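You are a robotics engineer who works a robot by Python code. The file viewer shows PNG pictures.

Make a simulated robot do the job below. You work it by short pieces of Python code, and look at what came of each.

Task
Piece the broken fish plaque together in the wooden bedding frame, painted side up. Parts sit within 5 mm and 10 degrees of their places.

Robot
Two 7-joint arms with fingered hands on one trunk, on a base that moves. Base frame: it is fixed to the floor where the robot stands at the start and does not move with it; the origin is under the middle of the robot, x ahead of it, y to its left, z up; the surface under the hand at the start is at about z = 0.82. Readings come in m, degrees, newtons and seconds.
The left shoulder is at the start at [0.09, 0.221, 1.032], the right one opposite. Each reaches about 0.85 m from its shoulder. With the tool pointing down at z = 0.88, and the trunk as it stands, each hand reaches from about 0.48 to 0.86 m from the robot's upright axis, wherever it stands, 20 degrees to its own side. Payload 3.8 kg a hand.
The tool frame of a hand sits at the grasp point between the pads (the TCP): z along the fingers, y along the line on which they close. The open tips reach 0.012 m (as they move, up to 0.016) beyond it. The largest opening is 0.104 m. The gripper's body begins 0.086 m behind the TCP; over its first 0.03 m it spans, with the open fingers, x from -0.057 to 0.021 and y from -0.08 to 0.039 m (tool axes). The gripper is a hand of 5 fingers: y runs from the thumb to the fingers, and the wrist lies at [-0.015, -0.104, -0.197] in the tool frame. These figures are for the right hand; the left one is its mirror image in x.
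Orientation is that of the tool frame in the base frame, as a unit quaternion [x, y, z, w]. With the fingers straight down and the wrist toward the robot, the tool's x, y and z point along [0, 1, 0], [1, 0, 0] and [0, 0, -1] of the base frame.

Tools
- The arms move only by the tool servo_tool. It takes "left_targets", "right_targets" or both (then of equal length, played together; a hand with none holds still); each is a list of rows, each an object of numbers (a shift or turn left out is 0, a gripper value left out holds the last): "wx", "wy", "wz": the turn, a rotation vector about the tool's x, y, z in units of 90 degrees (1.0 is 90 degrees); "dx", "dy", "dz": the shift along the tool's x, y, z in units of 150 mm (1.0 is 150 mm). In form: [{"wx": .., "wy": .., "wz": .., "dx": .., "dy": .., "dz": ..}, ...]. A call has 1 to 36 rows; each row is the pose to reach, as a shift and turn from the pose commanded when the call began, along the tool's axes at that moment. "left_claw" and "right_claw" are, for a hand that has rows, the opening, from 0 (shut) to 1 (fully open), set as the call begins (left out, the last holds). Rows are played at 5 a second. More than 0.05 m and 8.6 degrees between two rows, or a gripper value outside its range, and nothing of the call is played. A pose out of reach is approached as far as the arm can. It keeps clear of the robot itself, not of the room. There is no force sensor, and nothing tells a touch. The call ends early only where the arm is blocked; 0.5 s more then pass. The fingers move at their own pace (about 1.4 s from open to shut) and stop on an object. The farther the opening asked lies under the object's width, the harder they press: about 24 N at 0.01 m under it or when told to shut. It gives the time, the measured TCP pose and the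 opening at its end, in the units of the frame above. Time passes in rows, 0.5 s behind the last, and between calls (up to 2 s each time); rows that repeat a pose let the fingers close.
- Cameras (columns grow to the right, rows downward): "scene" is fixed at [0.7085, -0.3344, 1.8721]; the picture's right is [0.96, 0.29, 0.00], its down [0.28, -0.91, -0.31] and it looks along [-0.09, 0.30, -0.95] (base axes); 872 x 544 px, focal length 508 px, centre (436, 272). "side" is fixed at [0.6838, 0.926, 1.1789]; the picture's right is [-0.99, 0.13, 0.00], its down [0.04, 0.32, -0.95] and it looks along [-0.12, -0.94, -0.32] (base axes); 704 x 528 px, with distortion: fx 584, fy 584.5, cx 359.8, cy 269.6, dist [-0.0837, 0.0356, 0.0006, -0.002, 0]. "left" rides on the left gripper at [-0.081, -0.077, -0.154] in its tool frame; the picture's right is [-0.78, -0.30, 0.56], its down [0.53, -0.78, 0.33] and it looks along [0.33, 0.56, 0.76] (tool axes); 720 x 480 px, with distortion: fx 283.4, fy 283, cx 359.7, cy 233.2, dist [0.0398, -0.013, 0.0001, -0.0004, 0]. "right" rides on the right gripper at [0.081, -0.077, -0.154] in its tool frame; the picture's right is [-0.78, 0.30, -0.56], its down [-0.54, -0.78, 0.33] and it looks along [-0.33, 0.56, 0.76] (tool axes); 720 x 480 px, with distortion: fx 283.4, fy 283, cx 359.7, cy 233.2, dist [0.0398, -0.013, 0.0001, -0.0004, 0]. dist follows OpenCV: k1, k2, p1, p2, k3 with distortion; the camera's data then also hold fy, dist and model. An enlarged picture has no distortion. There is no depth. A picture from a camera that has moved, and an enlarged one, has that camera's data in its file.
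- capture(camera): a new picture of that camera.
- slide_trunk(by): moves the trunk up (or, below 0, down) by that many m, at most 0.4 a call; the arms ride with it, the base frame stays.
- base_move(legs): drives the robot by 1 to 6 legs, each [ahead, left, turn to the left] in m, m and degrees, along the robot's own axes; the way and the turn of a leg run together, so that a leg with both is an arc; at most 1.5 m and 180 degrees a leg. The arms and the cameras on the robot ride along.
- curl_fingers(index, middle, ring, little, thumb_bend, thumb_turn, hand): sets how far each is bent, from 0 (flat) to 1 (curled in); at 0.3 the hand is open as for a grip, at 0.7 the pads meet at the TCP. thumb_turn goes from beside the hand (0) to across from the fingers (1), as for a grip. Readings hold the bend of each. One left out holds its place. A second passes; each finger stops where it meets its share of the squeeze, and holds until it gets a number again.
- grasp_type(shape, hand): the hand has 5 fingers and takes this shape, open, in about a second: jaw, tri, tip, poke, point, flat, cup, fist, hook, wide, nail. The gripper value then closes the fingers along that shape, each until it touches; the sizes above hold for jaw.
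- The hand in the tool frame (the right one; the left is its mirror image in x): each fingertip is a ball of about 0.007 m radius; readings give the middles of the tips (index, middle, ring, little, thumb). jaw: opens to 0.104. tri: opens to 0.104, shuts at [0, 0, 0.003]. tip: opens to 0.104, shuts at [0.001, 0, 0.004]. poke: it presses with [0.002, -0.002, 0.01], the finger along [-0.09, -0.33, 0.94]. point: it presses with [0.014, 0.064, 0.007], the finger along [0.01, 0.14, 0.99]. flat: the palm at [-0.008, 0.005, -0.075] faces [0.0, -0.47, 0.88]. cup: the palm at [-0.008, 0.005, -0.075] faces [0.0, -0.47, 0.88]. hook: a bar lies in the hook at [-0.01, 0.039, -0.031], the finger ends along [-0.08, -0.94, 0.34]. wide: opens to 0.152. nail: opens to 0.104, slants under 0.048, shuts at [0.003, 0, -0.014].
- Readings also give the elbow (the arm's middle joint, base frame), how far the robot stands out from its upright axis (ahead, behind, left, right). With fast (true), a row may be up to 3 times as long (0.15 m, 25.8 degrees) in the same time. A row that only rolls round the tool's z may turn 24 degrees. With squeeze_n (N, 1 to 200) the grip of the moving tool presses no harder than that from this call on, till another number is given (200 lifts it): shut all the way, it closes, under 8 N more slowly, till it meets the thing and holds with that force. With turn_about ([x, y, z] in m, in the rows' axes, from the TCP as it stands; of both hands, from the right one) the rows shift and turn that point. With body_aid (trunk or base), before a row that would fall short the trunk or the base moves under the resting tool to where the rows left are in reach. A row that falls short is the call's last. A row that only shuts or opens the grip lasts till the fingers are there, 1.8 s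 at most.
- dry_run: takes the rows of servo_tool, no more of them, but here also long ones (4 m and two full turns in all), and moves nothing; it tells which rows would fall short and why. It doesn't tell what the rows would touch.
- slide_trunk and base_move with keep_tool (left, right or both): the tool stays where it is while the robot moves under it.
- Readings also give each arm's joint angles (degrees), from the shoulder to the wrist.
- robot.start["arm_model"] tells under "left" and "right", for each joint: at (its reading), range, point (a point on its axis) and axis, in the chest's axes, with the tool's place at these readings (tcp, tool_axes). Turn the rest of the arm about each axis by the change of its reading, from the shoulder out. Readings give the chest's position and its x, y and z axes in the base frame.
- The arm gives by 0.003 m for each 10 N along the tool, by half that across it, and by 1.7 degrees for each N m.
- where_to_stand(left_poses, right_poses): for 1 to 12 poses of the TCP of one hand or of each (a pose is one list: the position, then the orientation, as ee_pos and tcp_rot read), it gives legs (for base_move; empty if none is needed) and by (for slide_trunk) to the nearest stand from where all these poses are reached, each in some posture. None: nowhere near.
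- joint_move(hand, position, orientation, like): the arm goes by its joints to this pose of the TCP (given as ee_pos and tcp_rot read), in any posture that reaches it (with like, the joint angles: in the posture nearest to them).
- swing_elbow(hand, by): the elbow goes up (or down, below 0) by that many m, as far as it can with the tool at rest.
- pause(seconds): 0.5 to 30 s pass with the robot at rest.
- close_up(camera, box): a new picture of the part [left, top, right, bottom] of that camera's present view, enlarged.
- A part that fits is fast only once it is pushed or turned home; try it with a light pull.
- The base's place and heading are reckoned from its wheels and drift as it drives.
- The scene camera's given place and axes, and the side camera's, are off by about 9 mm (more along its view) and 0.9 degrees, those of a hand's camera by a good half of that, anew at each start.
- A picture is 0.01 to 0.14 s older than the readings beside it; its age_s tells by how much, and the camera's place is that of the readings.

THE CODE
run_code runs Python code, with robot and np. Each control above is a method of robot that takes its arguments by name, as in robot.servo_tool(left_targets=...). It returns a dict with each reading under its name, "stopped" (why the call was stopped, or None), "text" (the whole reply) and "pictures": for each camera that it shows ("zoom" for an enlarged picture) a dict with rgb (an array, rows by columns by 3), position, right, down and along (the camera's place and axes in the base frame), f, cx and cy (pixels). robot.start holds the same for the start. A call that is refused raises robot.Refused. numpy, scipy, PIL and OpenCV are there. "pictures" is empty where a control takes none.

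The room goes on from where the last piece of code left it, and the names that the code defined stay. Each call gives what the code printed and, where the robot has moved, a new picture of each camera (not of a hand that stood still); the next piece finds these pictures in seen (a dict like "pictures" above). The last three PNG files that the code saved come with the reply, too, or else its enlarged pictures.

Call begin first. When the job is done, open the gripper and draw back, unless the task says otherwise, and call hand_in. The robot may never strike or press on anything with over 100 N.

Request:
begin()

```text
The code runs in /workdir/runs/start0.
time: 0.0
left_ee_pos: [0.5381, 0.256, 1.1043]
left_tcp_rot: [0.707, 0.707, 0.0, 0.0]
left_gripper_width: 0.1036
left_shape: jaw
left_bend: [0.3, 0.3, 0.3, 0.3, 0.3, 0.97]
left_fingertips: [[-0.0064, 0.0581, 0.0033], [0.0118, 0.0597, 0.0038], [0.0278, 0.0599, -0.0003], [0.0432, 0.057, -0.0184], [0.0005, -0.0591, 0.0024]]
left_joint angles: [102.2, 47.1, -34.7, 101.4, 65.8, -115.2, 35.4]
left_elbow: [0.3028, 0.4228, 1.0411]
right_ee_pos: [0.5602, -0.1316, 1.1247]
right_tcp_rot: [0.707, 0.707, -0.001, -0.001]
right_gripper_width: 0.1036
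right_shape: jaw
right_bend: [0.3, 0.3, 0.3, 0.3, 0.3, 0.97]
right_fingertips: [[0.0059, 0.0581, 0.0027], [-0.0111, 0.0592, 0.0044], [-0.028, 0.0592, -0.0005], [-0.0434, 0.0576, -0.0188], [0.0, -0.0586, 0.0026]]
right_joint angles: [117.4, 32.5, -52.8, 92.3, -112.4, 111.7, -131.8]
right_elbow: [0.3379, -0.3563, 1.0994]
trunk travel left (down, up): [-0.125, 0.331]
robot x, y, heading: [-0.0004, -0.0002, -0.4]
stands out: [0.636, 0.316, 0.504, 0.438]
chest position: [0.0519, 0.0002, 1.0432]
chest axes: [[0.9592, 0.0, -0.2826], [0.0, 1.0, 0.0], [0.2826, 0.0, 0.9592]]
at 0 s; pictures: scene, right, left, side
```

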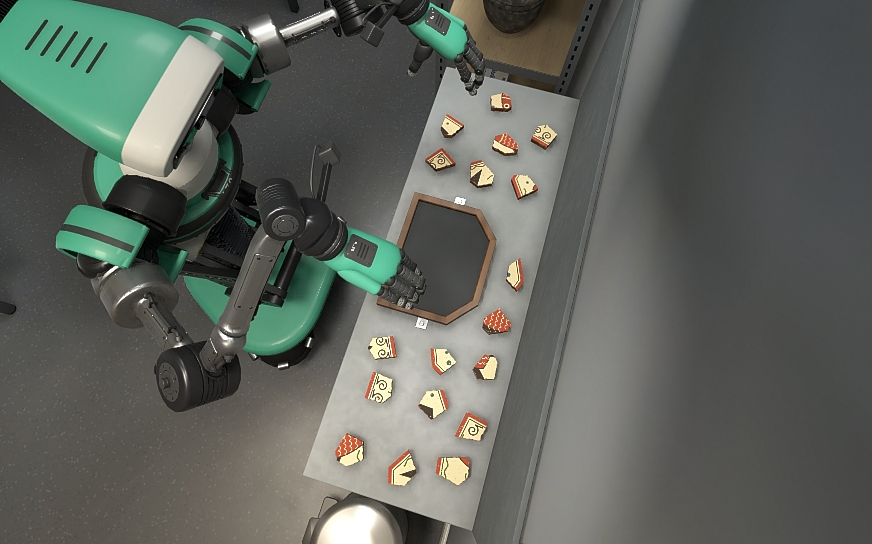

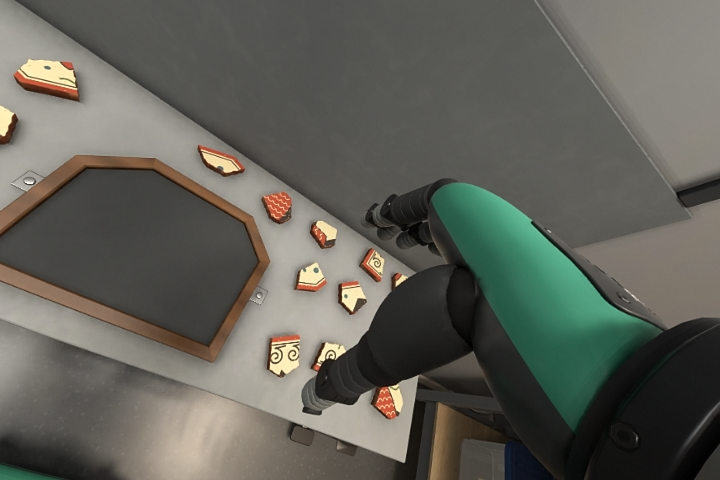

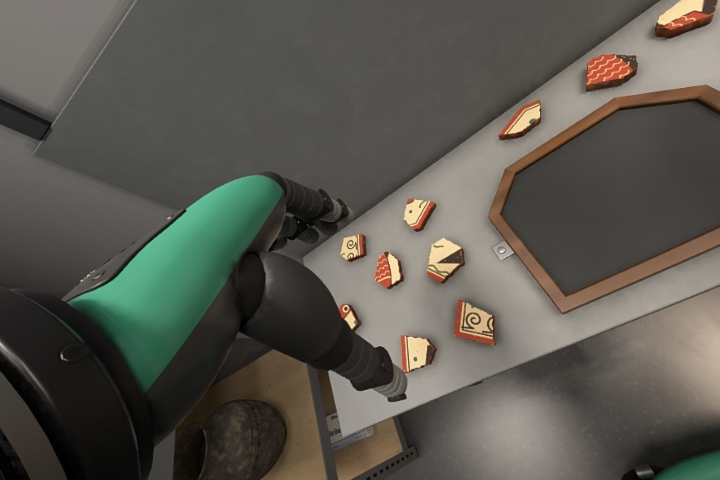

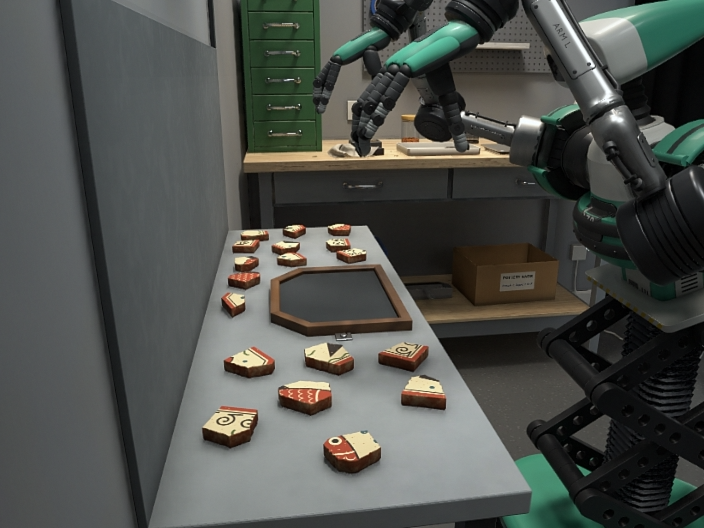

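```python
import numpy as np, cv2, os
from PIL import Image
print(os.getcwd())
print(robot.start.keys())
print({k:(v if k!='rgb' else v.shape) for k,v in robot.start['pictures']['scene'].items()})
print({k:(v if k!='rgb' else v.shape) for k,v in robot.start['pictures']['left'].items()})
print(robot.start['arm_model'])
r=robot.close_up(camera='scene',box=[410,80,580,210])
print(r['text'])
z=r['pictures']['zoom']
print({k:(v if k!='rgb' else v.shape) for k,v in z.items()})
Image.fromarray(z['rgb']).save('z1.png')
r=robot.close_up(camera='scene',box=[320,300,540,500])
z=r['pictures']['zoom']
print({k:(v if k!='rgb' else v.shape) for k,v in z.items()})
Image.fromarray(z['rgb']).save('z2.png')
r=robot.close_up(camera='scene',box=[360,180,540,340])
z=r['pictures']['zoom']
Image.fromarray(z['rgb']).save('z3.png')
```

```text
/workdir/runs/start0
dict_keys(['stopped', 'text', 'time', 'left_ee_pos', 'left_tcp_rot', 'left_gripper_width', 'left_shape', 'left_bend', 'left_fingertips', 'left_joint angles', 'left_elbow', 'right_ee_pos', 'right_tcp_rot', 'right_gripper_width', 'right_shape', 'right_bend', 'right_fingertips', 'right_joint angles', 'right_elbow', 'trunk travel left (down, up)', 'robot x, y, heading', 'stands out', 'chest position', 'chest axes', 'pictures', 'arm_model'])
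{'position': array([ 0.7085, -0.3344,  1.8721]), 'right': array([0.956 , 0.2935, 0.    ]), 'down': array([ 0.279 , -0.9087, -0.3104]), 'along': array([-0.0911,  0.2967, -0.9506]), 'f': 508.5, 'cx': 436.0, 'cy': 272.0, 'age_s': 0.128, 'rgb': (544, 872, 3)}
{'position': array([0.4636, 0.1759, 1.2567]), 'right': array([-0.2966, -0.776 , -0.5566]), 'down': array([-0.7771,  0.5349, -0.3317]), 'along': array([ 0.5551,  0.3342, -0.7617]), 'f': 283.4, 'cx': 359.7, 'cy': 233.2, 'fy': 283.0, 'dist': array([ 0.0398, -0.013 ,  0.0001, -0.0004,  0.    ]), 'model': 'radial', 'age_s': 0.128, 'rgb': (480, 720, 3)}
{'left': {'at': [102.19, 47.13, -34.73, 101.39, 65.77, -115.17, 35.45], 'range': [[-66.0, 170.0], [-23.0, 147.0], [-147.0, 147.0], [2.0, 144.0], [-164.0, 164.0], [-115.0, 115.0], [-172.0, 172.0]], 'point': [[0.0396, 0.152, 0.0002], [0.0396, 0.2211, 0.0002], [0.0978, 0.2853, 0.0128], [0.2407, 0.4236, 0.0686], [0.2716, 0.3875, 0.1667], [0.2935, 0.2705, 0.3553], [0.3377, 0.2705, 0.3225]], 'axis': [[0.0, -1.0, 0.0], [-0.2116, 0.0, 0.9774], [-0.665, -0.7328, -0.144], [0.7092, -0.5592, -0.4294], [-0.0982, 0.5248, -0.8456], [-0.3456, -0.8148, -0.4655], [-0.8028, 0.0, 0.5962]], 'slides': [False, False, False, False, False, False, False], 'tcp': [0.4494, 0.2555, 0.1956], 'tool_axes': [[-0.0001, 1.0, -0.0001], [0.9593, 0.0002, 0.2824], [0.2824, -0.0001, -0.9593]]}, 'right': {'at': [117.4, 32.5, -52.84, 92.26, -112.44, 111.71, -131.78], 'range': [[-66.0, 170.0], [-23.0, 147.0], [-147.0, 147.0], [2.0, 144.0], [-164.0, 164.0], [-115.0, 115.0], [-172.0, 172.0]], 'point': [[0.0396, -0.1521, 0.0002], [0.0396, -0.2211, 0.0002], [0.1052, -0.2682, 0.0342], [0.2612, -0.3581, 0.1353], [0.291, -0.3005, 0.2229], [0.3071, -0.146, 0.383], [0.3513, -0.146, 0.3501]], 'axis': [[0.0, -1.0, 0.0], [0.4606,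 0.0, -0.8876], [0.7487, -0.5372, 0.3884], [-0.6551, -0.5095, 0.5579], [0.0722, 0.6928, 0.7175], [-0.4451, 0.6661, -0.5984], [0.8025, 0.0003, -0.5966]], 'slides': [False, False, False, False, False, False, False], 'tcp': [0.4629, -0.1309, 0.2232], 'tool_axes': [[-0.0004, 1.0, 0.0], [0.9594, 0.0003, 0.2819], [0.2819, 0.0001, -0.9594]]}}
4.18 times; it has an f, cx and cy of its own
{'position': array([ 0.7085, -0.3344,  1.8721]), 'right': array([0.956 , 0.2935, 0.    ]), 'down': array([ 0.279 , -0.9087, -0.3104]), 'along': array([-0.0911,  0.2967, -0.9506]), 'f': 2128.0, 'cx': 189.1, 'cy': 803.4, 'age_s': 0.128, 'rgb': (544, 872, 3)}
{'position': array([ 0.7085, -0.3344,  1.8721]), 'right': array([0.956 , 0.2935, 0.    ]), 'down': array([ 0.279 , -0.9087, -0.3104]), 'along': array([-0.0911,  0.2967, -0.9506]), 'f': 1383.2, 'cx': 452.3, 'cy': -76.2, 'age_s': 0.128, 'rgb': (544, 872, 3)}
at 0 s; pictures: z1.png, z2.png, z3.png
```

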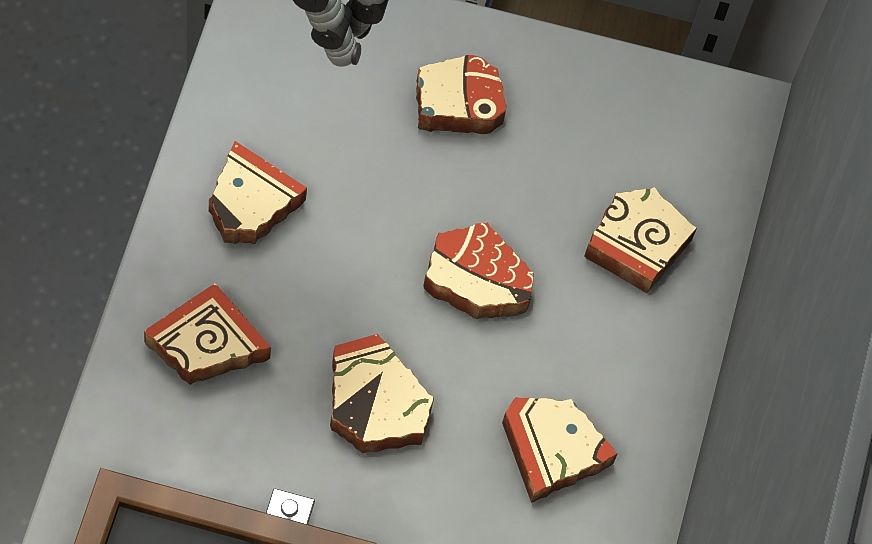

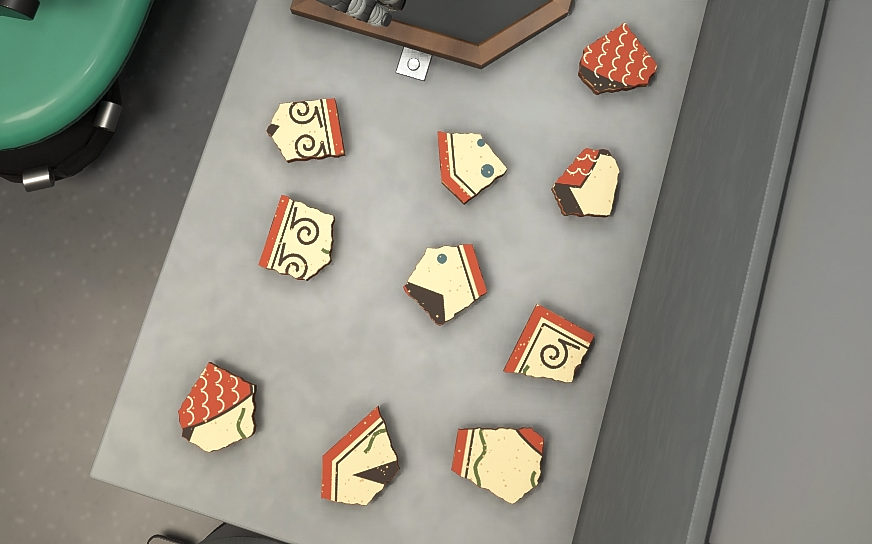

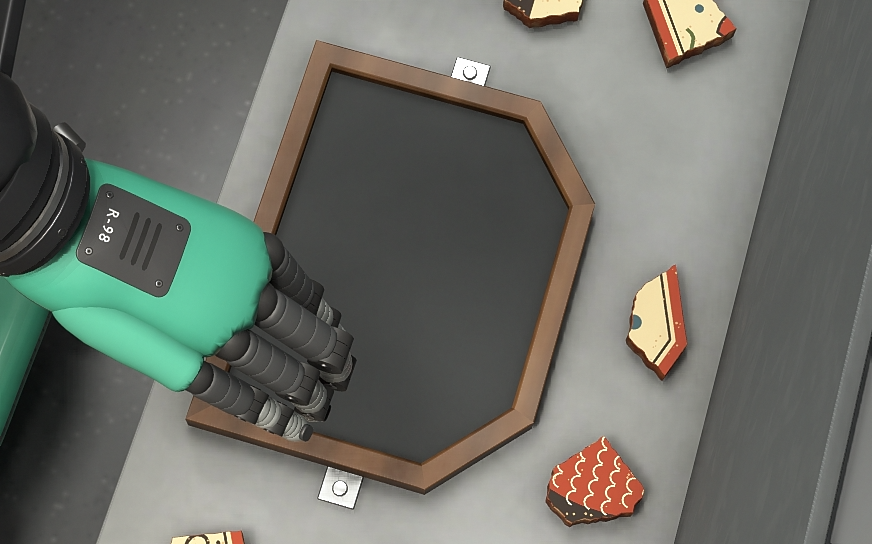

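```python
import pickle
def campars(p):
    return dict(C=np.array(p['position'],float),R=np.array([p['right'],p['down'],p['along']],float),f=p['f'],fy=p.get('fy',p['f']),cx=p['cx'],cy=p['cy'],dist=p.get('dist',None))
def ortho(R):
    u,s,vt=np.linalg.svd(R); return u@vt
def proj(cam,P):
    P=np.asarray(P,float)
    q=(P-cam['C'])@cam['R'].T
    x=q[...,0]/q[...,2]; y=q[...,1]/q[...,2]
    if cam['dist'] is not None:
        k1,k2,p1,p2,k3=cam['dist']; r2=x*x+y*y
        k=1+k1*r2+k2*r2*r2+k3*r2**3
        x,y=x*k+2*p1*x*y+p2*(r2+2*x*x), y*k+p1*(r2+2*y*y)+2*p2*x*y
    return np.stack([cam['f']*x+cam['cx'],cam['fy']*y+cam['cy']],-1)
def ray(cam,uv):
    uv=np.asarray(uv,float)
    x=(uv[...,0]-cam['cx'])/cam['f']; y=(uv[...,1]-cam['cy'])/cam['fy']
    if cam['dist'] is not None:
        k1,k2,p1,p2,k3=cam['dist']; x0,y0=x.copy(),y.copy()
        for _ in range(20):
            r2=x*x+y*y; k=1+k1*r2+k2*r2*r2+k3*r2**3
            x,y=(x0-(2*p1*x*y+p2*(r2+2*x*x)))/k,(y0-(p1*(r2+2*y*y)+2*p2*x*y))/k
    d=np.stack([x,y,np.ones_like(x)],-1)@cam['R']
    return d
def unproj(cam,uv,z):
    d=ray(cam,uv); t=(z-cam['C'][2])/d[...,2]
    return cam['C']+d*t[...,None]
SC0=campars(robot.start['pictures']['scene'])
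pix0=[(501,101),(451,124),(544,135),(505,143),(440,159),(482,173),(524,185),(515,274),(497,321),(382,347),(443,360),(486,367),(380,387),(433,403),(472,427),(350,450),(402,468),(454,470)]
zooms0=[]
for i,(u,v) in enumerate(pix0):
    r=robot.close_up(camera='scene',box=[u-72,v-45,u+72,v+45])
    zooms0.append(r['pictures']['zoom'])
    print(i,np.round(unproj(SC0,(u,v),0.834),3),r['text'])
pickle.dump(zooms0,open('zooms0.pkl','wb'))
# top view: image right = -y, image up = +x
def topview(pic,cam,cx,cy,z,half,res):
    hx,hy=(half,half) if np.isscalar(half) else half
    nx=int(round(2*hx/res)); ny=int(round(2*hy/res))
    xs=cx+hx-(np.arange(nx)+0.5)*res; ys=cy+hy-(np.arange(ny)+0.5)*res
    X,Y=np.meshgrid(xs,ys,indexing='ij')
    uv=proj(cam,np.stack([X,Y,np.full_like(X,z)],-1))-0.5
    return cv2.remap(pic['rgb'],uv[...,0].astype(np.float32),uv[...,1].astype(np.float32),cv2.INTER_CUBIC)
tiles=[]
for i,(u,v) in enumerate(pix0):
    c=unproj(SC0,(u,v),0.834)
    t=topview(zooms0[i],campars(zooms0[i]),c[0],c[1],0.834,0.045,0.0003).copy()
    cv2.putText(t,str(i),(5,25),0,0.8,(0,0,255),2)
    tiles.append(t)
im=np.vstack([np.hstack(tiles[k*6:k*6+6]) for k in range(3)])
Image.fromarray(im).save('tiles.png')
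```

```text
0 [0.632 0.45  0.834] 6.04 times; it has an f, cx and cy of its own
1 [0.535 0.353 0.834] 6.04 times; it has an f, cx and cy of its own
2 [0.753 0.389 0.834] 6.04 times; it has an f, cx and cy of its own
3 [0.67  0.341 0.834] 6.04 times; it has an f, cx and cy of its own
4 [0.537 0.255 0.834] 6.04 times; it has an f, cx and cy of its own
5 [0.64  0.249 0.834] 6.04 times; it has an f, cx and cy of its own
6 [0.739 0.247 0.834] 6.04 times; it has an f, cx and cy of its own
7 [0.772 0.035 0.834] 6.04 times; it has an f, cx and cy of its own
8 [ 0.762 -0.076  0.834] 6.04 times; it has an f, cx and cy of its own
9 [ 0.551 -0.197  0.834] 6.04 times; it has an f, cx and cy of its own
10 [ 0.678 -0.186  0.834] 6.04 times; it has an f, cx and cy of its own
11 [ 0.765 -0.174  0.834] 6.04 times; it has an f, cx and cy of its own
12 [ 0.573 -0.275  0.834] 6.04 times; it has an f, cx and cy of its own
13 [ 0.683 -0.273  0.834] 6.04 times; it has an f, cx and cy of its own
14 [ 0.77  -0.294  0.834] 6.04 times; it has an f, cx and cy of its own
15 [ 0.556 -0.404  0.834] 6.04 times; it has an f, cx and cy of its own
16 [ 0.662 -0.405  0.834] 6.04 times; it has an f, cx and cy of its own
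17 [ 0.758 -0.38   0.834] 6.04 times; it has an f, cx and cy of its own
at 0 s; pictures: tiles.png
```

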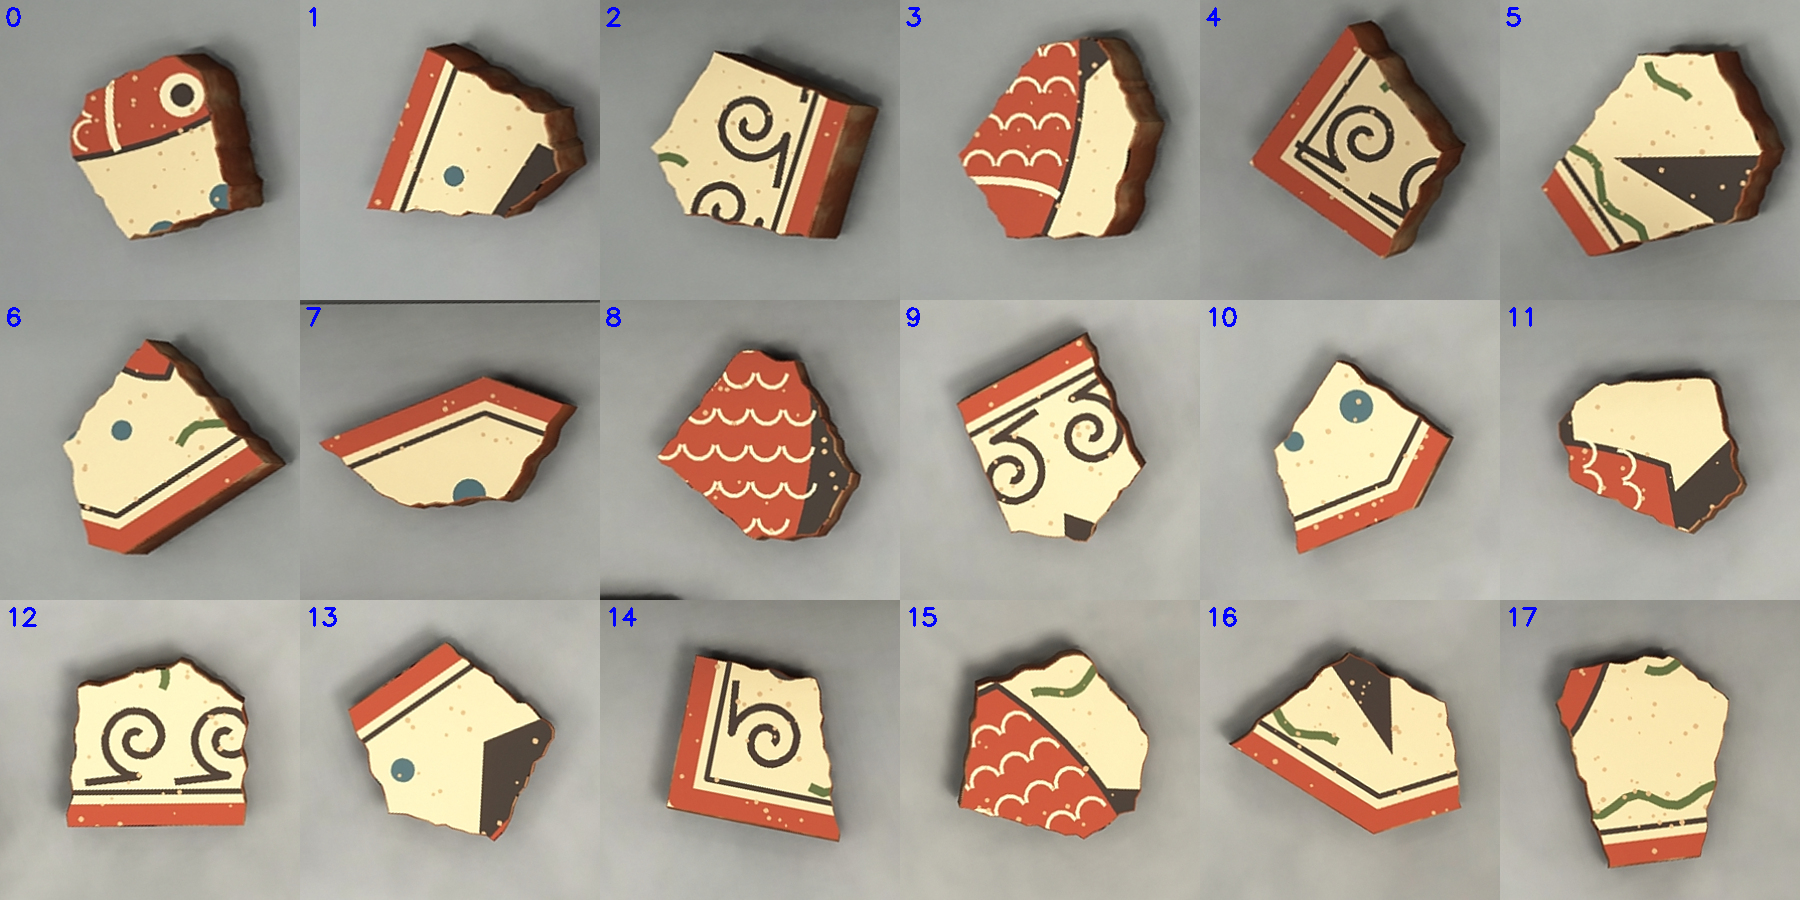

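```python
from scipy.spatial.transform import Rotation as Rot, Slerp
state=dict(robot.start)
def upd(r):
    global state
    for k,v in r.items():
        if k not in('pictures',): state[k]=v
    return r
def pose(h):
    return np.array(state[h+'_ee_pos'],float),Rot.from_quat(state[h+'_tcp_rot'])
R_DOWN=Rot.from_matrix(np.array([[0,1,0],[1,0,0],[0,0,-1]],float).T)
def Rdown(yaw): return Rot.from_euler('z',yaw,degrees=True)*R_DOWN
cmd={h:pose(h) for h in('left','right')}
def rows_for(p0,R0,wps,step=0.04,astep=8.0):
    rows=[];pa,Ra=p0,R0
    for wp in wps:
        p,R=np.asarray(wp[0],float),wp[1]
        st=wp[2] if len(wp)>2 else step
        d=np.linalg.norm(p-pa);rv=(Ra.inv()*R).as_rotvec();a=np.degrees(np.linalg.norm(rv))
        n=max(1,int(np.ceil(max(d/st,a/astep)-1e-6)))
        for k in range(1,n+1):
            pk=pa+(p-pa)*k/n;Rk=Ra*Rot.from_rotvec(rv*k/n)
            dd=R0.inv().apply(pk-p0)/0.15;w=(R0.inv()*Rk).as_rotvec()/(np.pi/2)
            rows.append(dict(dx=float(dd[0]),dy=float(dd[1]),dz=float(dd[2]),wx=float(w[0]),wy=float(w[1]),wz=float(w[2])))
        pa,Ra=p,R
    return rows
p,R=cmd['right']
rows=rows_for(p,R,[((0.45,-0.36,1.12),Rdown(0))])
print(robot.dry_run(right_targets=rows)['text'])
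r=upd(robot.servo_tool(right_targets=rows))
print(r['text'])
r=robot.close_up(camera='scene',box=[360,180,540,340])
zf=r['pictures']['zoom']
t=topview(zf,campars(zf),0.63,0.02,0.832,(0.13,0.17),0.0003)
Image.fromarray(t).save('frame.png')
```

```text
every row is in reach
right fingertips at the last pose, as now bent (base frame): [[0.507, -0.353, 1.119], [0.508, -0.37, 1.118], [0.508, -0.387, 1.122], [0.506, -0.402, 1.141], [0.39, -0.359, 1.119]]
time: 1.9
left_ee_pos: [0.5376, 0.2556, 1.1045]
left_tcp_rot: [0.707, 0.707, 0.0, 0.0]
left_gripper_width: 0.1036
left_shape: jaw
left_bend: [0.3, 0.3, 0.3, 0.3, 0.3, 0.97]
left_fingertips: [[-0.0064, 0.0581, 0.0033], [0.0118, 0.0597, 0.0038], [0.0278, 0.0599, -0.0003], [0.0432, 0.057, -0.0184], [0.0005, -0.0591, 0.0024]]
left_joint angles: [101.2, 47.5, -34.9, 101.8, 65.8, -114.5, 35.6]
left_elbow: [0.303, 0.4232, 1.0438]
right_ee_pos: [0.451, -0.3605, 1.1218]
right_tcp_rot: [0.707, 0.708, 0.001, -0.001]
right_gripper_width: 0.1039
right_shape: jaw
right_bend: [0.3, 0.3, 0.3, 0.3, 0.3, 0.97]
right_fingertips: [[0.0059, 0.0581, 0.0027], [-0.0111, 0.0592, 0.0044], [-0.028, 0.0592, -0.0005], [-0.0434, 0.0576, -0.0188], [0.0, -0.0586, 0.0026]]
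right_joint angles: [120.0, 78.1, -52.8, 108.5, -89.7, 105.2, -151.1]
right_elbow: [0.1661, -0.4998, 1.078]
right joints allow a turn about the tool's z of: [40.0, -20.0]
trunk travel left (down, up): [-0.125, 0.331]
robot x, y, heading: [-0.0004, -0.0002, -0.4]
stands out: [0.615, 0.316, 0.505, 0.571]
chest position: [0.0506, -0.0002, 1.0469]
chest axes: [[0.961, 0.0001, -0.2764], [-0.0001, 1.0, 0.0002], [0.2764, -0.0001, 0.961]]
at 2 s; pictures: scene, right, side, frame.png
```

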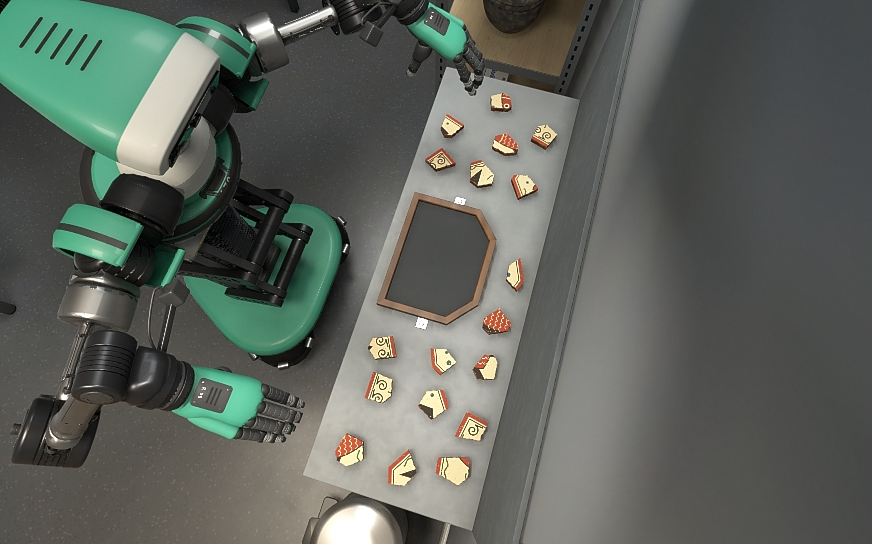

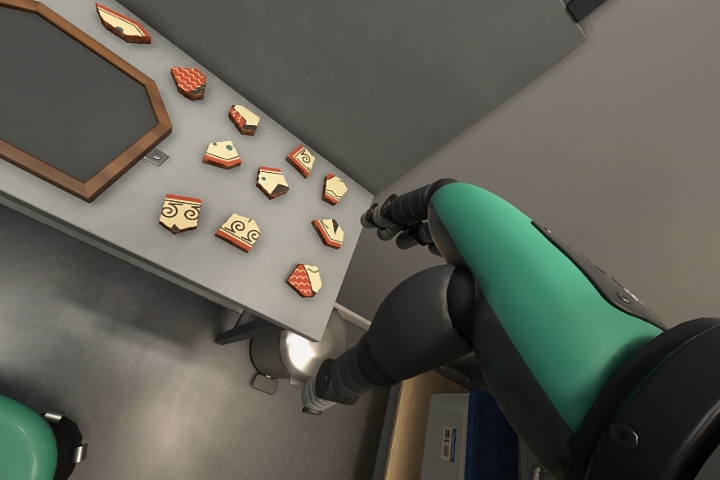

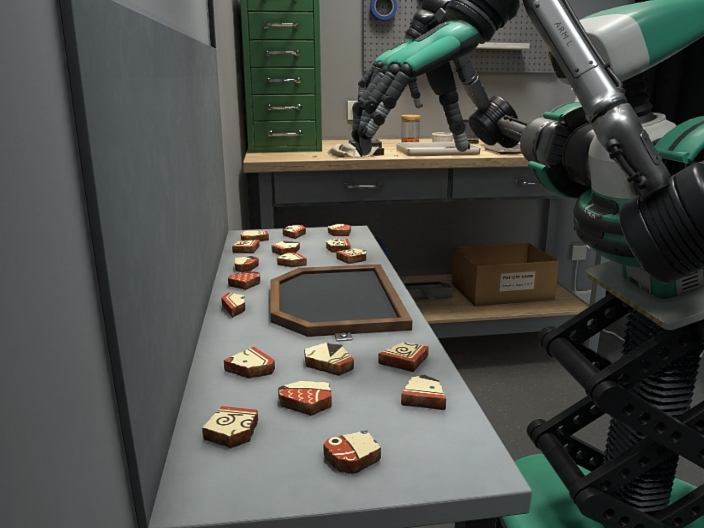

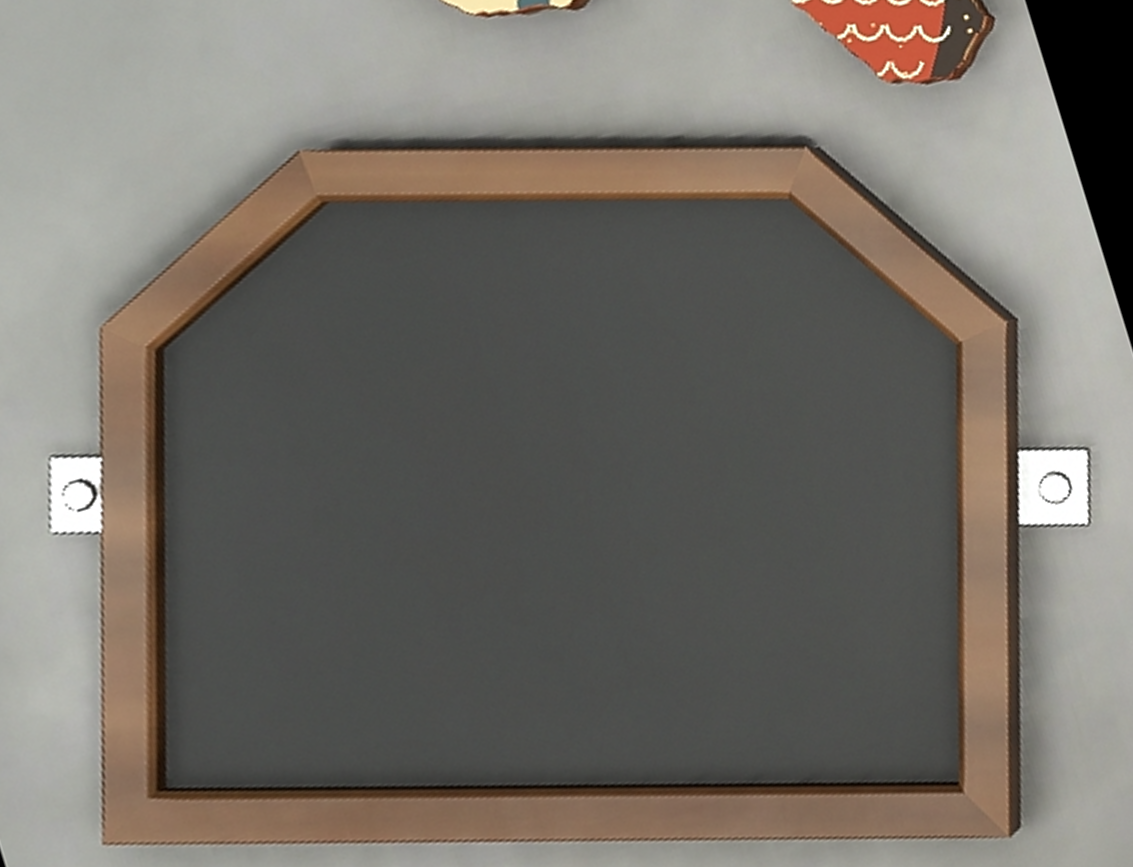

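```python
from scipy import ndimage as ndi
RES=0.0002;HALF=0.045;ZT=0.834
cen0=[unproj(SC0,p,ZT) for p in pix0]
tv0=[topview(zooms0[i],campars(zooms0[i]),cen0[i][0],cen0[i][1],ZT,HALF,RES) for i in range(18)]
im=np.vstack([np.hstack(tv0[k*3:k*3+3]) for k in range(2)])
Image.fromarray(im).save('t1.png')
for i,pts in [(0,[(340,200),(350,260),(370,290),(300,100),(200,170),(150,290),(50,50)]),(1,[(330,270),(400,220),(300,140)]),(5,[(330,270),(400,220)]),(13,[(320,260)])]:
    print(i,[tuple(int(c) for c in tv0[i][v,u]) for u,v in pts])
```

```text
0 [(77, 41, 26), (75, 37, 22), (79, 49, 31), (62, 35, 21), (181, 80, 57), (247, 227, 176), (149, 151, 148)]
1 [(70, 61, 54), (73, 44, 28), (230, 201, 158)]
5 [(71, 63, 56), (78, 42, 24)]
13 [(81, 70, 60)]
at 2 s; pictures: t1.png
```

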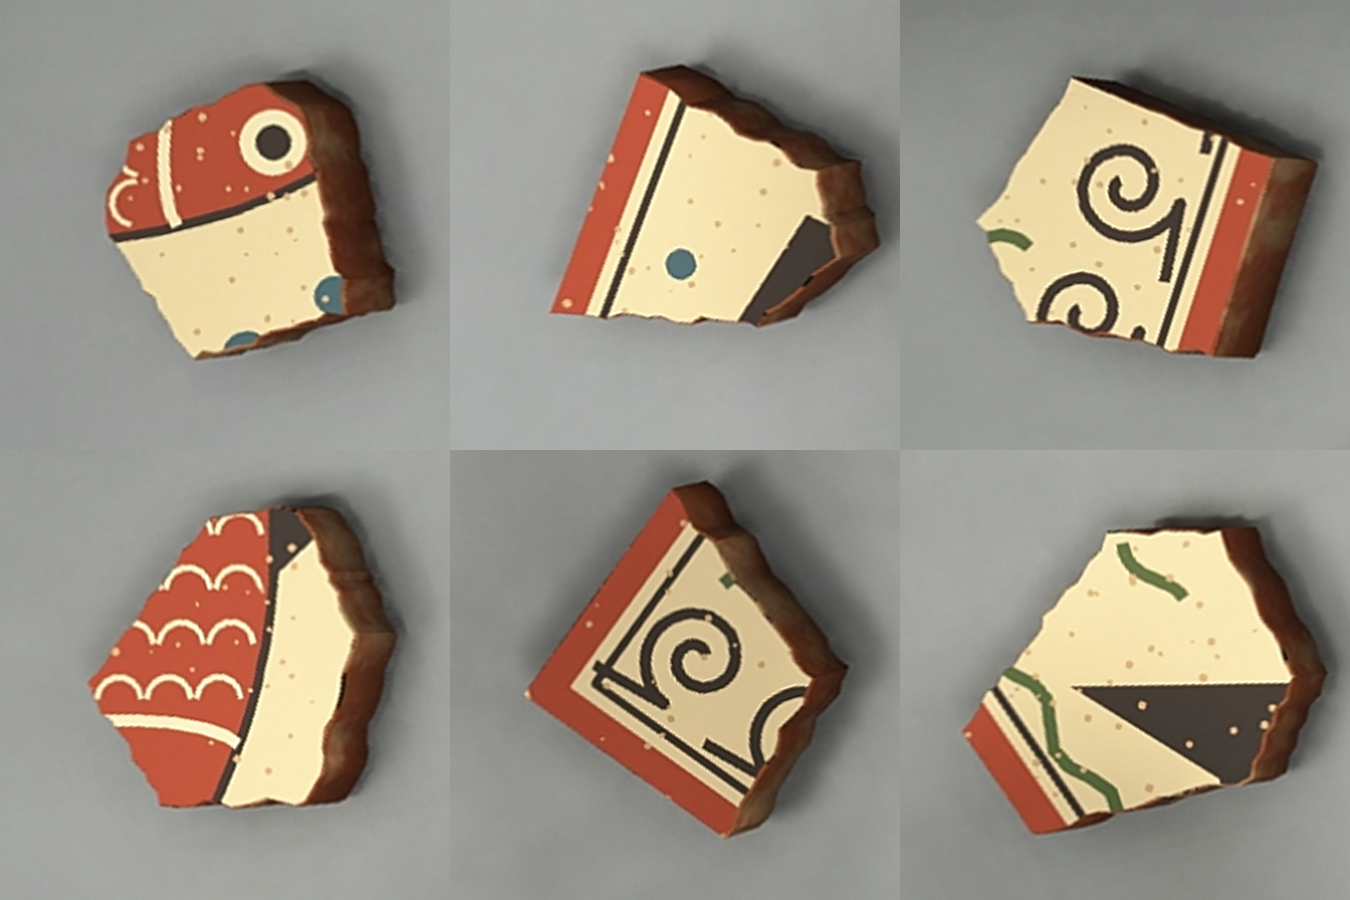

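```python
def seg_top(t,par):
    f=cv2.GaussianBlur(t.astype(np.float32),(0,0),0.8)
    R,G,B=f[...,0],f[...,1],f[...,2]
    sil=((R-B)/(R+B+20)>0.055)|((B-R)>20)|((G-B)>25)
    sil=ndi.binary_opening(sil,iterations=1)
    sil=ndi.binary_closing(sil,iterations=3)
    lab,n=ndi.label(sil);sz=ndi.sum(sil,lab,range(1,n+1))
    c=lab[t.shape[0]//2-40:t.shape[0]//2+40,t.shape[1]//2-40:t.shape[1]//2+40]
    k=np.bincount(c[c>0]).argmax()
    sil=ndi.binary_fill_holes(lab==k)
    cream=(R>165)&(G>140)&(R-B>35)
    red=(R>135)&(R-G>65)
    dark=(R<110)&((R-B)/(R+B+20)<0.17)&((R-B)/(R+B+20)>0.05)&(G>45)
    green=(G>R)&(G-B>25); blue=(B-R>20)
    top=(cream|red|ndi.binary_opening(dark,iterations=2)|green|blue)&sil
    top=ndi.binary_closing(top,structure=cv2.getStructuringElement(cv2.MORPH_ELLIPSE,(13,13)))
    top=ndi.binary_fill_holes(top)
    er=sil.copy()
    for s in np.linspace(0,0.9,20):
        er&=ndi.shift(sil.astype(np.uint8),(-par[0]*s,-par[1]*s),order=0).astype(bool)
    top&=ndi.binary_dilation(er,iterations=1)
    top=ndi.binary_opening(top,iterations=2)
    lab,n=ndi.label(top);k=np.bincount(lab[lab>0]).argmax()
    return sil,lab==k
masks0=[];vis=[]
for i in range(18):
    d=(SC0['C']-cen0[i]); sh=d[:2]/(d[2]+0.014)*0.014  # bottom appears shifted toward camera
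    par=(-sh[0]/RES,-sh[1]/RES)
    sil,top=seg_top(tv0[i],par);masks0.append(top)
    v=tv0[i].copy()
    cs,_=cv2.findContours(top.astype(np.uint8),cv2.RETR_EXTERNAL,cv2.CHAIN_APPROX_NONE)
    cv2.drawContours(v,cs,-1,(0,255,255),1);cv2.putText(v,str(i),(25,55),0,0.8,(0,0,255),2);vis.append(v[25:425,25:425])
    print(i,round(top.sum()*RES*RES*1e6))
print(sum(m.sum() for m in masks0)*RES*RES*1e6, 244*179-51*46)
for k in range(3):
    Image.fromarray(np.vstack([np.hstack(vis[k*6+j*3:k*6+j*3+3]) for j in range(2)])).save(f't{k}.png')
```

```text
0 1755
1 1790
2 2095
3 2209
4 1970
5 2580
6 2095
7 1659
8 1993
9 2034
10 1779
11 1771
12 2312
13 2217
14 2030
15 2308
16 2290
17 2411
37298.920000000006 41330
at 2 s; pictures: t0.png, t1.png, t2.png
```

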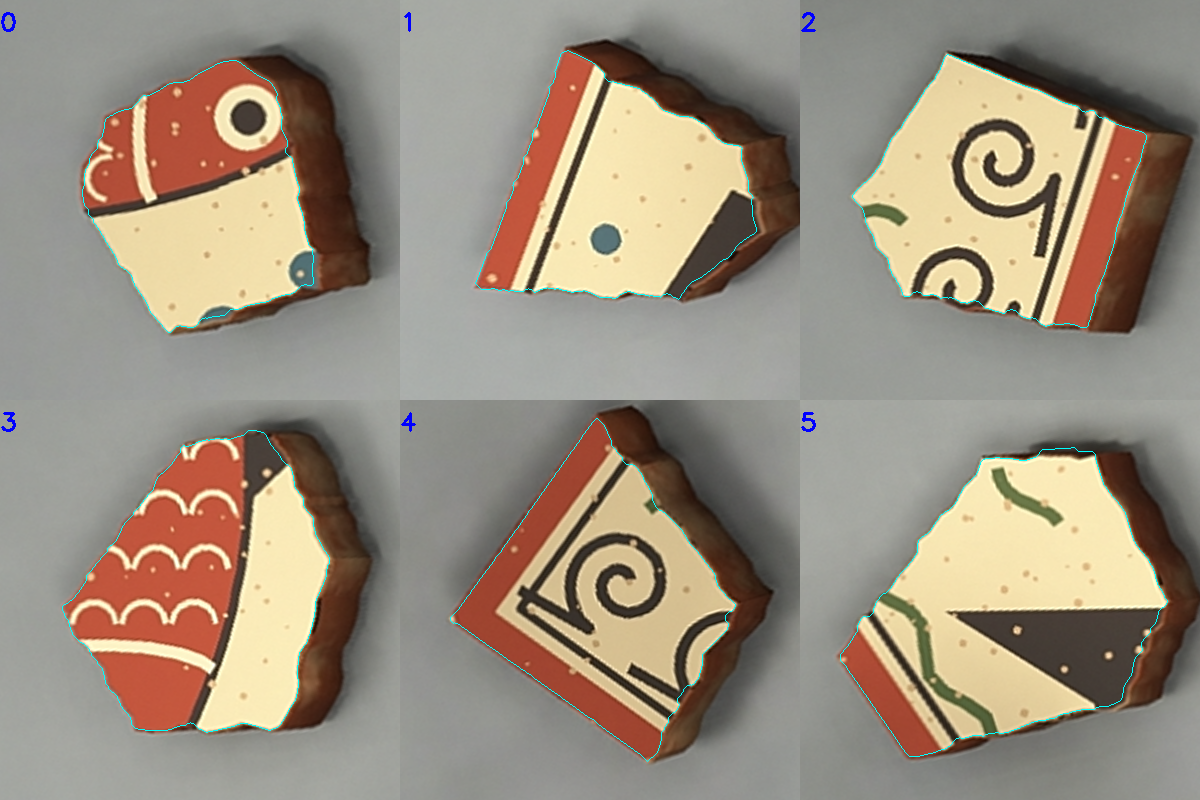

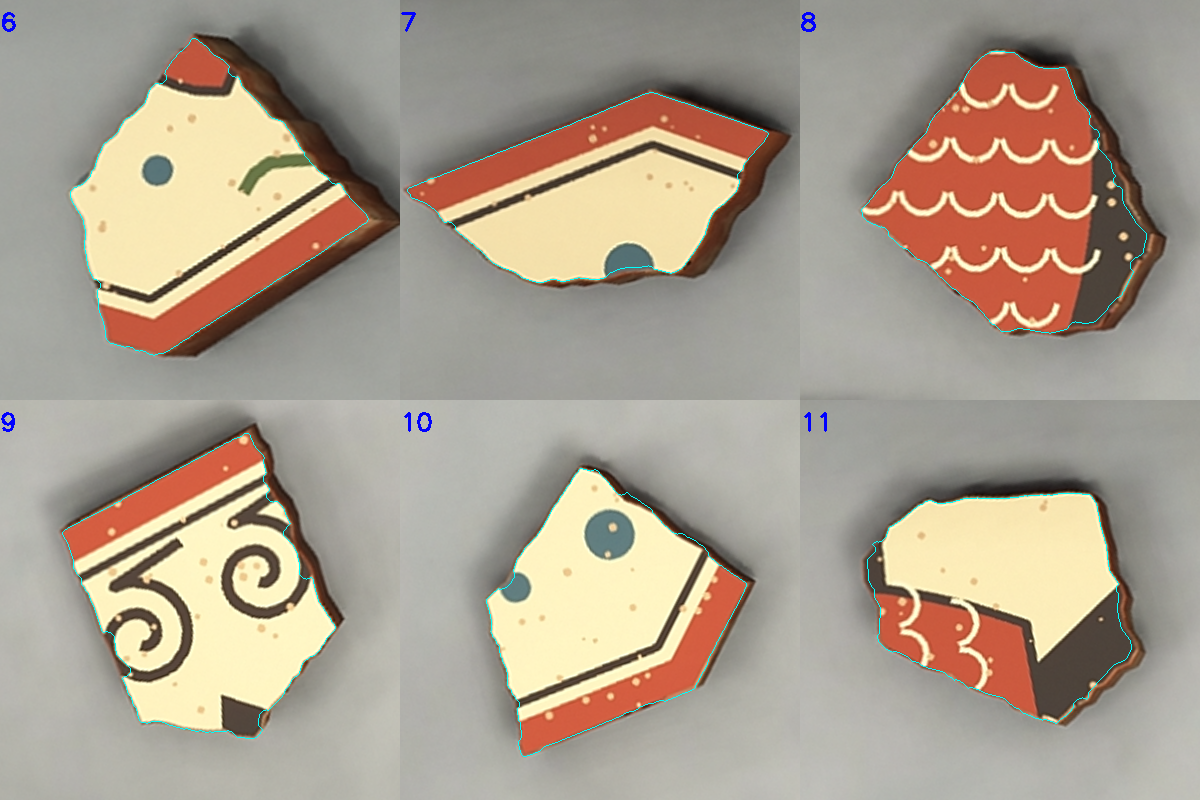

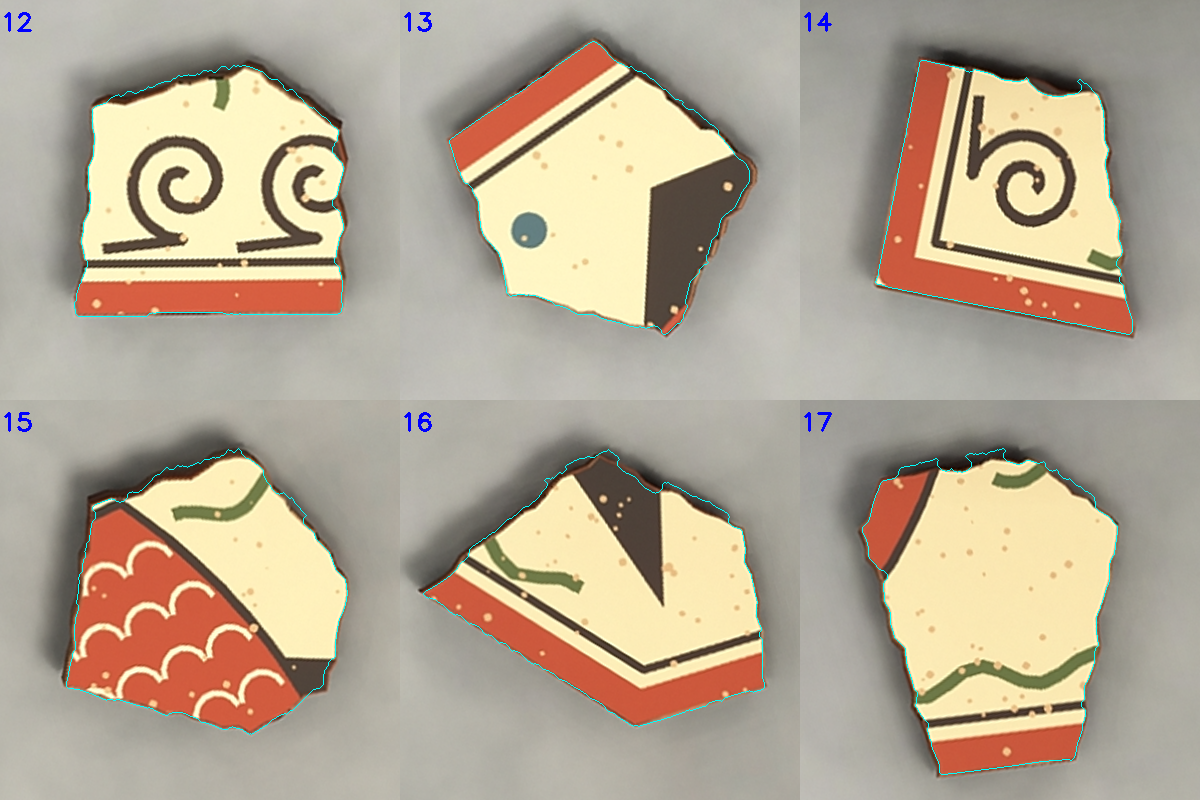

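```python
import time
for uv in [(578,100),(472,528),(447,68),(304,474)]: print(uv,np.round(unproj(SC0,uv,0.82),3))
r=upd(robot.grasp_type(shape='tip',hand='right'));print(r['text'])
r=robot.close_up(camera='side',box=[250,240,430,360]);Image.fromarray(r['pictures']['zoom']['rgb']).save('z1.png')
r=robot.close_up(camera='side',box=[180,320,470,490]);Image.fromarray(r['pictures']['zoom']['rgb']).save('z2.png')
```

```text
(578, 100) [0.81  0.519 0.82 ]
(472, 528) [ 0.82  -0.467  0.82 ]
(447, 68) [0.476 0.516 0.82 ]
(304, 474) [ 0.485 -0.472  0.82 ]
time: 2.8
left_ee_pos: [0.5377, 0.2557, 1.1044]
left_tcp_rot: [0.707, 0.707, 0.0, 0.0]
left_gripper_width: 0.1036
left_shape: jaw
left_bend: [0.3, 0.3, 0.3, 0.3, 0.3, 0.97]
left_fingertips: [[-0.0064, 0.0581, 0.0033], [0.0118, 0.0597, 0.0038], [0.0278, 0.0599, -0.0003], [0.0432, 0.057, -0.0184], [0.0005, -0.0591, 0.0024]]
left_joint angles: [101.2, 47.5, -34.9, 101.8, 65.8, -114.6, 35.6]
left_elbow: [0.303, 0.4232, 1.0438]
right_ee_pos: [0.4509, -0.3606, 1.1218]
right_tcp_rot: [0.707, 0.707, -0.001, -0.001]
right_gripper_width: 0.1035
right_shape: tip
right_bend: [0.31, 0.9, 0.92, 0.92, 0.3, 0.97]
right_fingertips: [[0.0003, 0.0584, 0.003], [-0.0082, -0.0038, -0.0419], [-0.0252, -0.0081, -0.0505], [-0.0355, -0.0091, -0.0561], [0.0, -0.0586, 0.0026]]
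right_joint angles: [120.1, 78.1, -52.9, 108.5, -89.8, 105.4, -151.1]
right_elbow: [0.1661, -0.4998, 1.078]
trunk travel left (down, up): [-0.125, 0.331]
robot x, y, heading: [-0.0004, -0.0002, -0.4]
stands out: [0.615, 0.316, 0.505, 0.571]
chest position: [0.0508, -0.0001, 1.0468]
chest axes: [[0.961, 0.0, -0.2765], [0.0, 1.0, 0.0001], [0.2765, -0.0001, 0.961]]
at 3 s; pictures: scene, side, z1.png, z2.png
```

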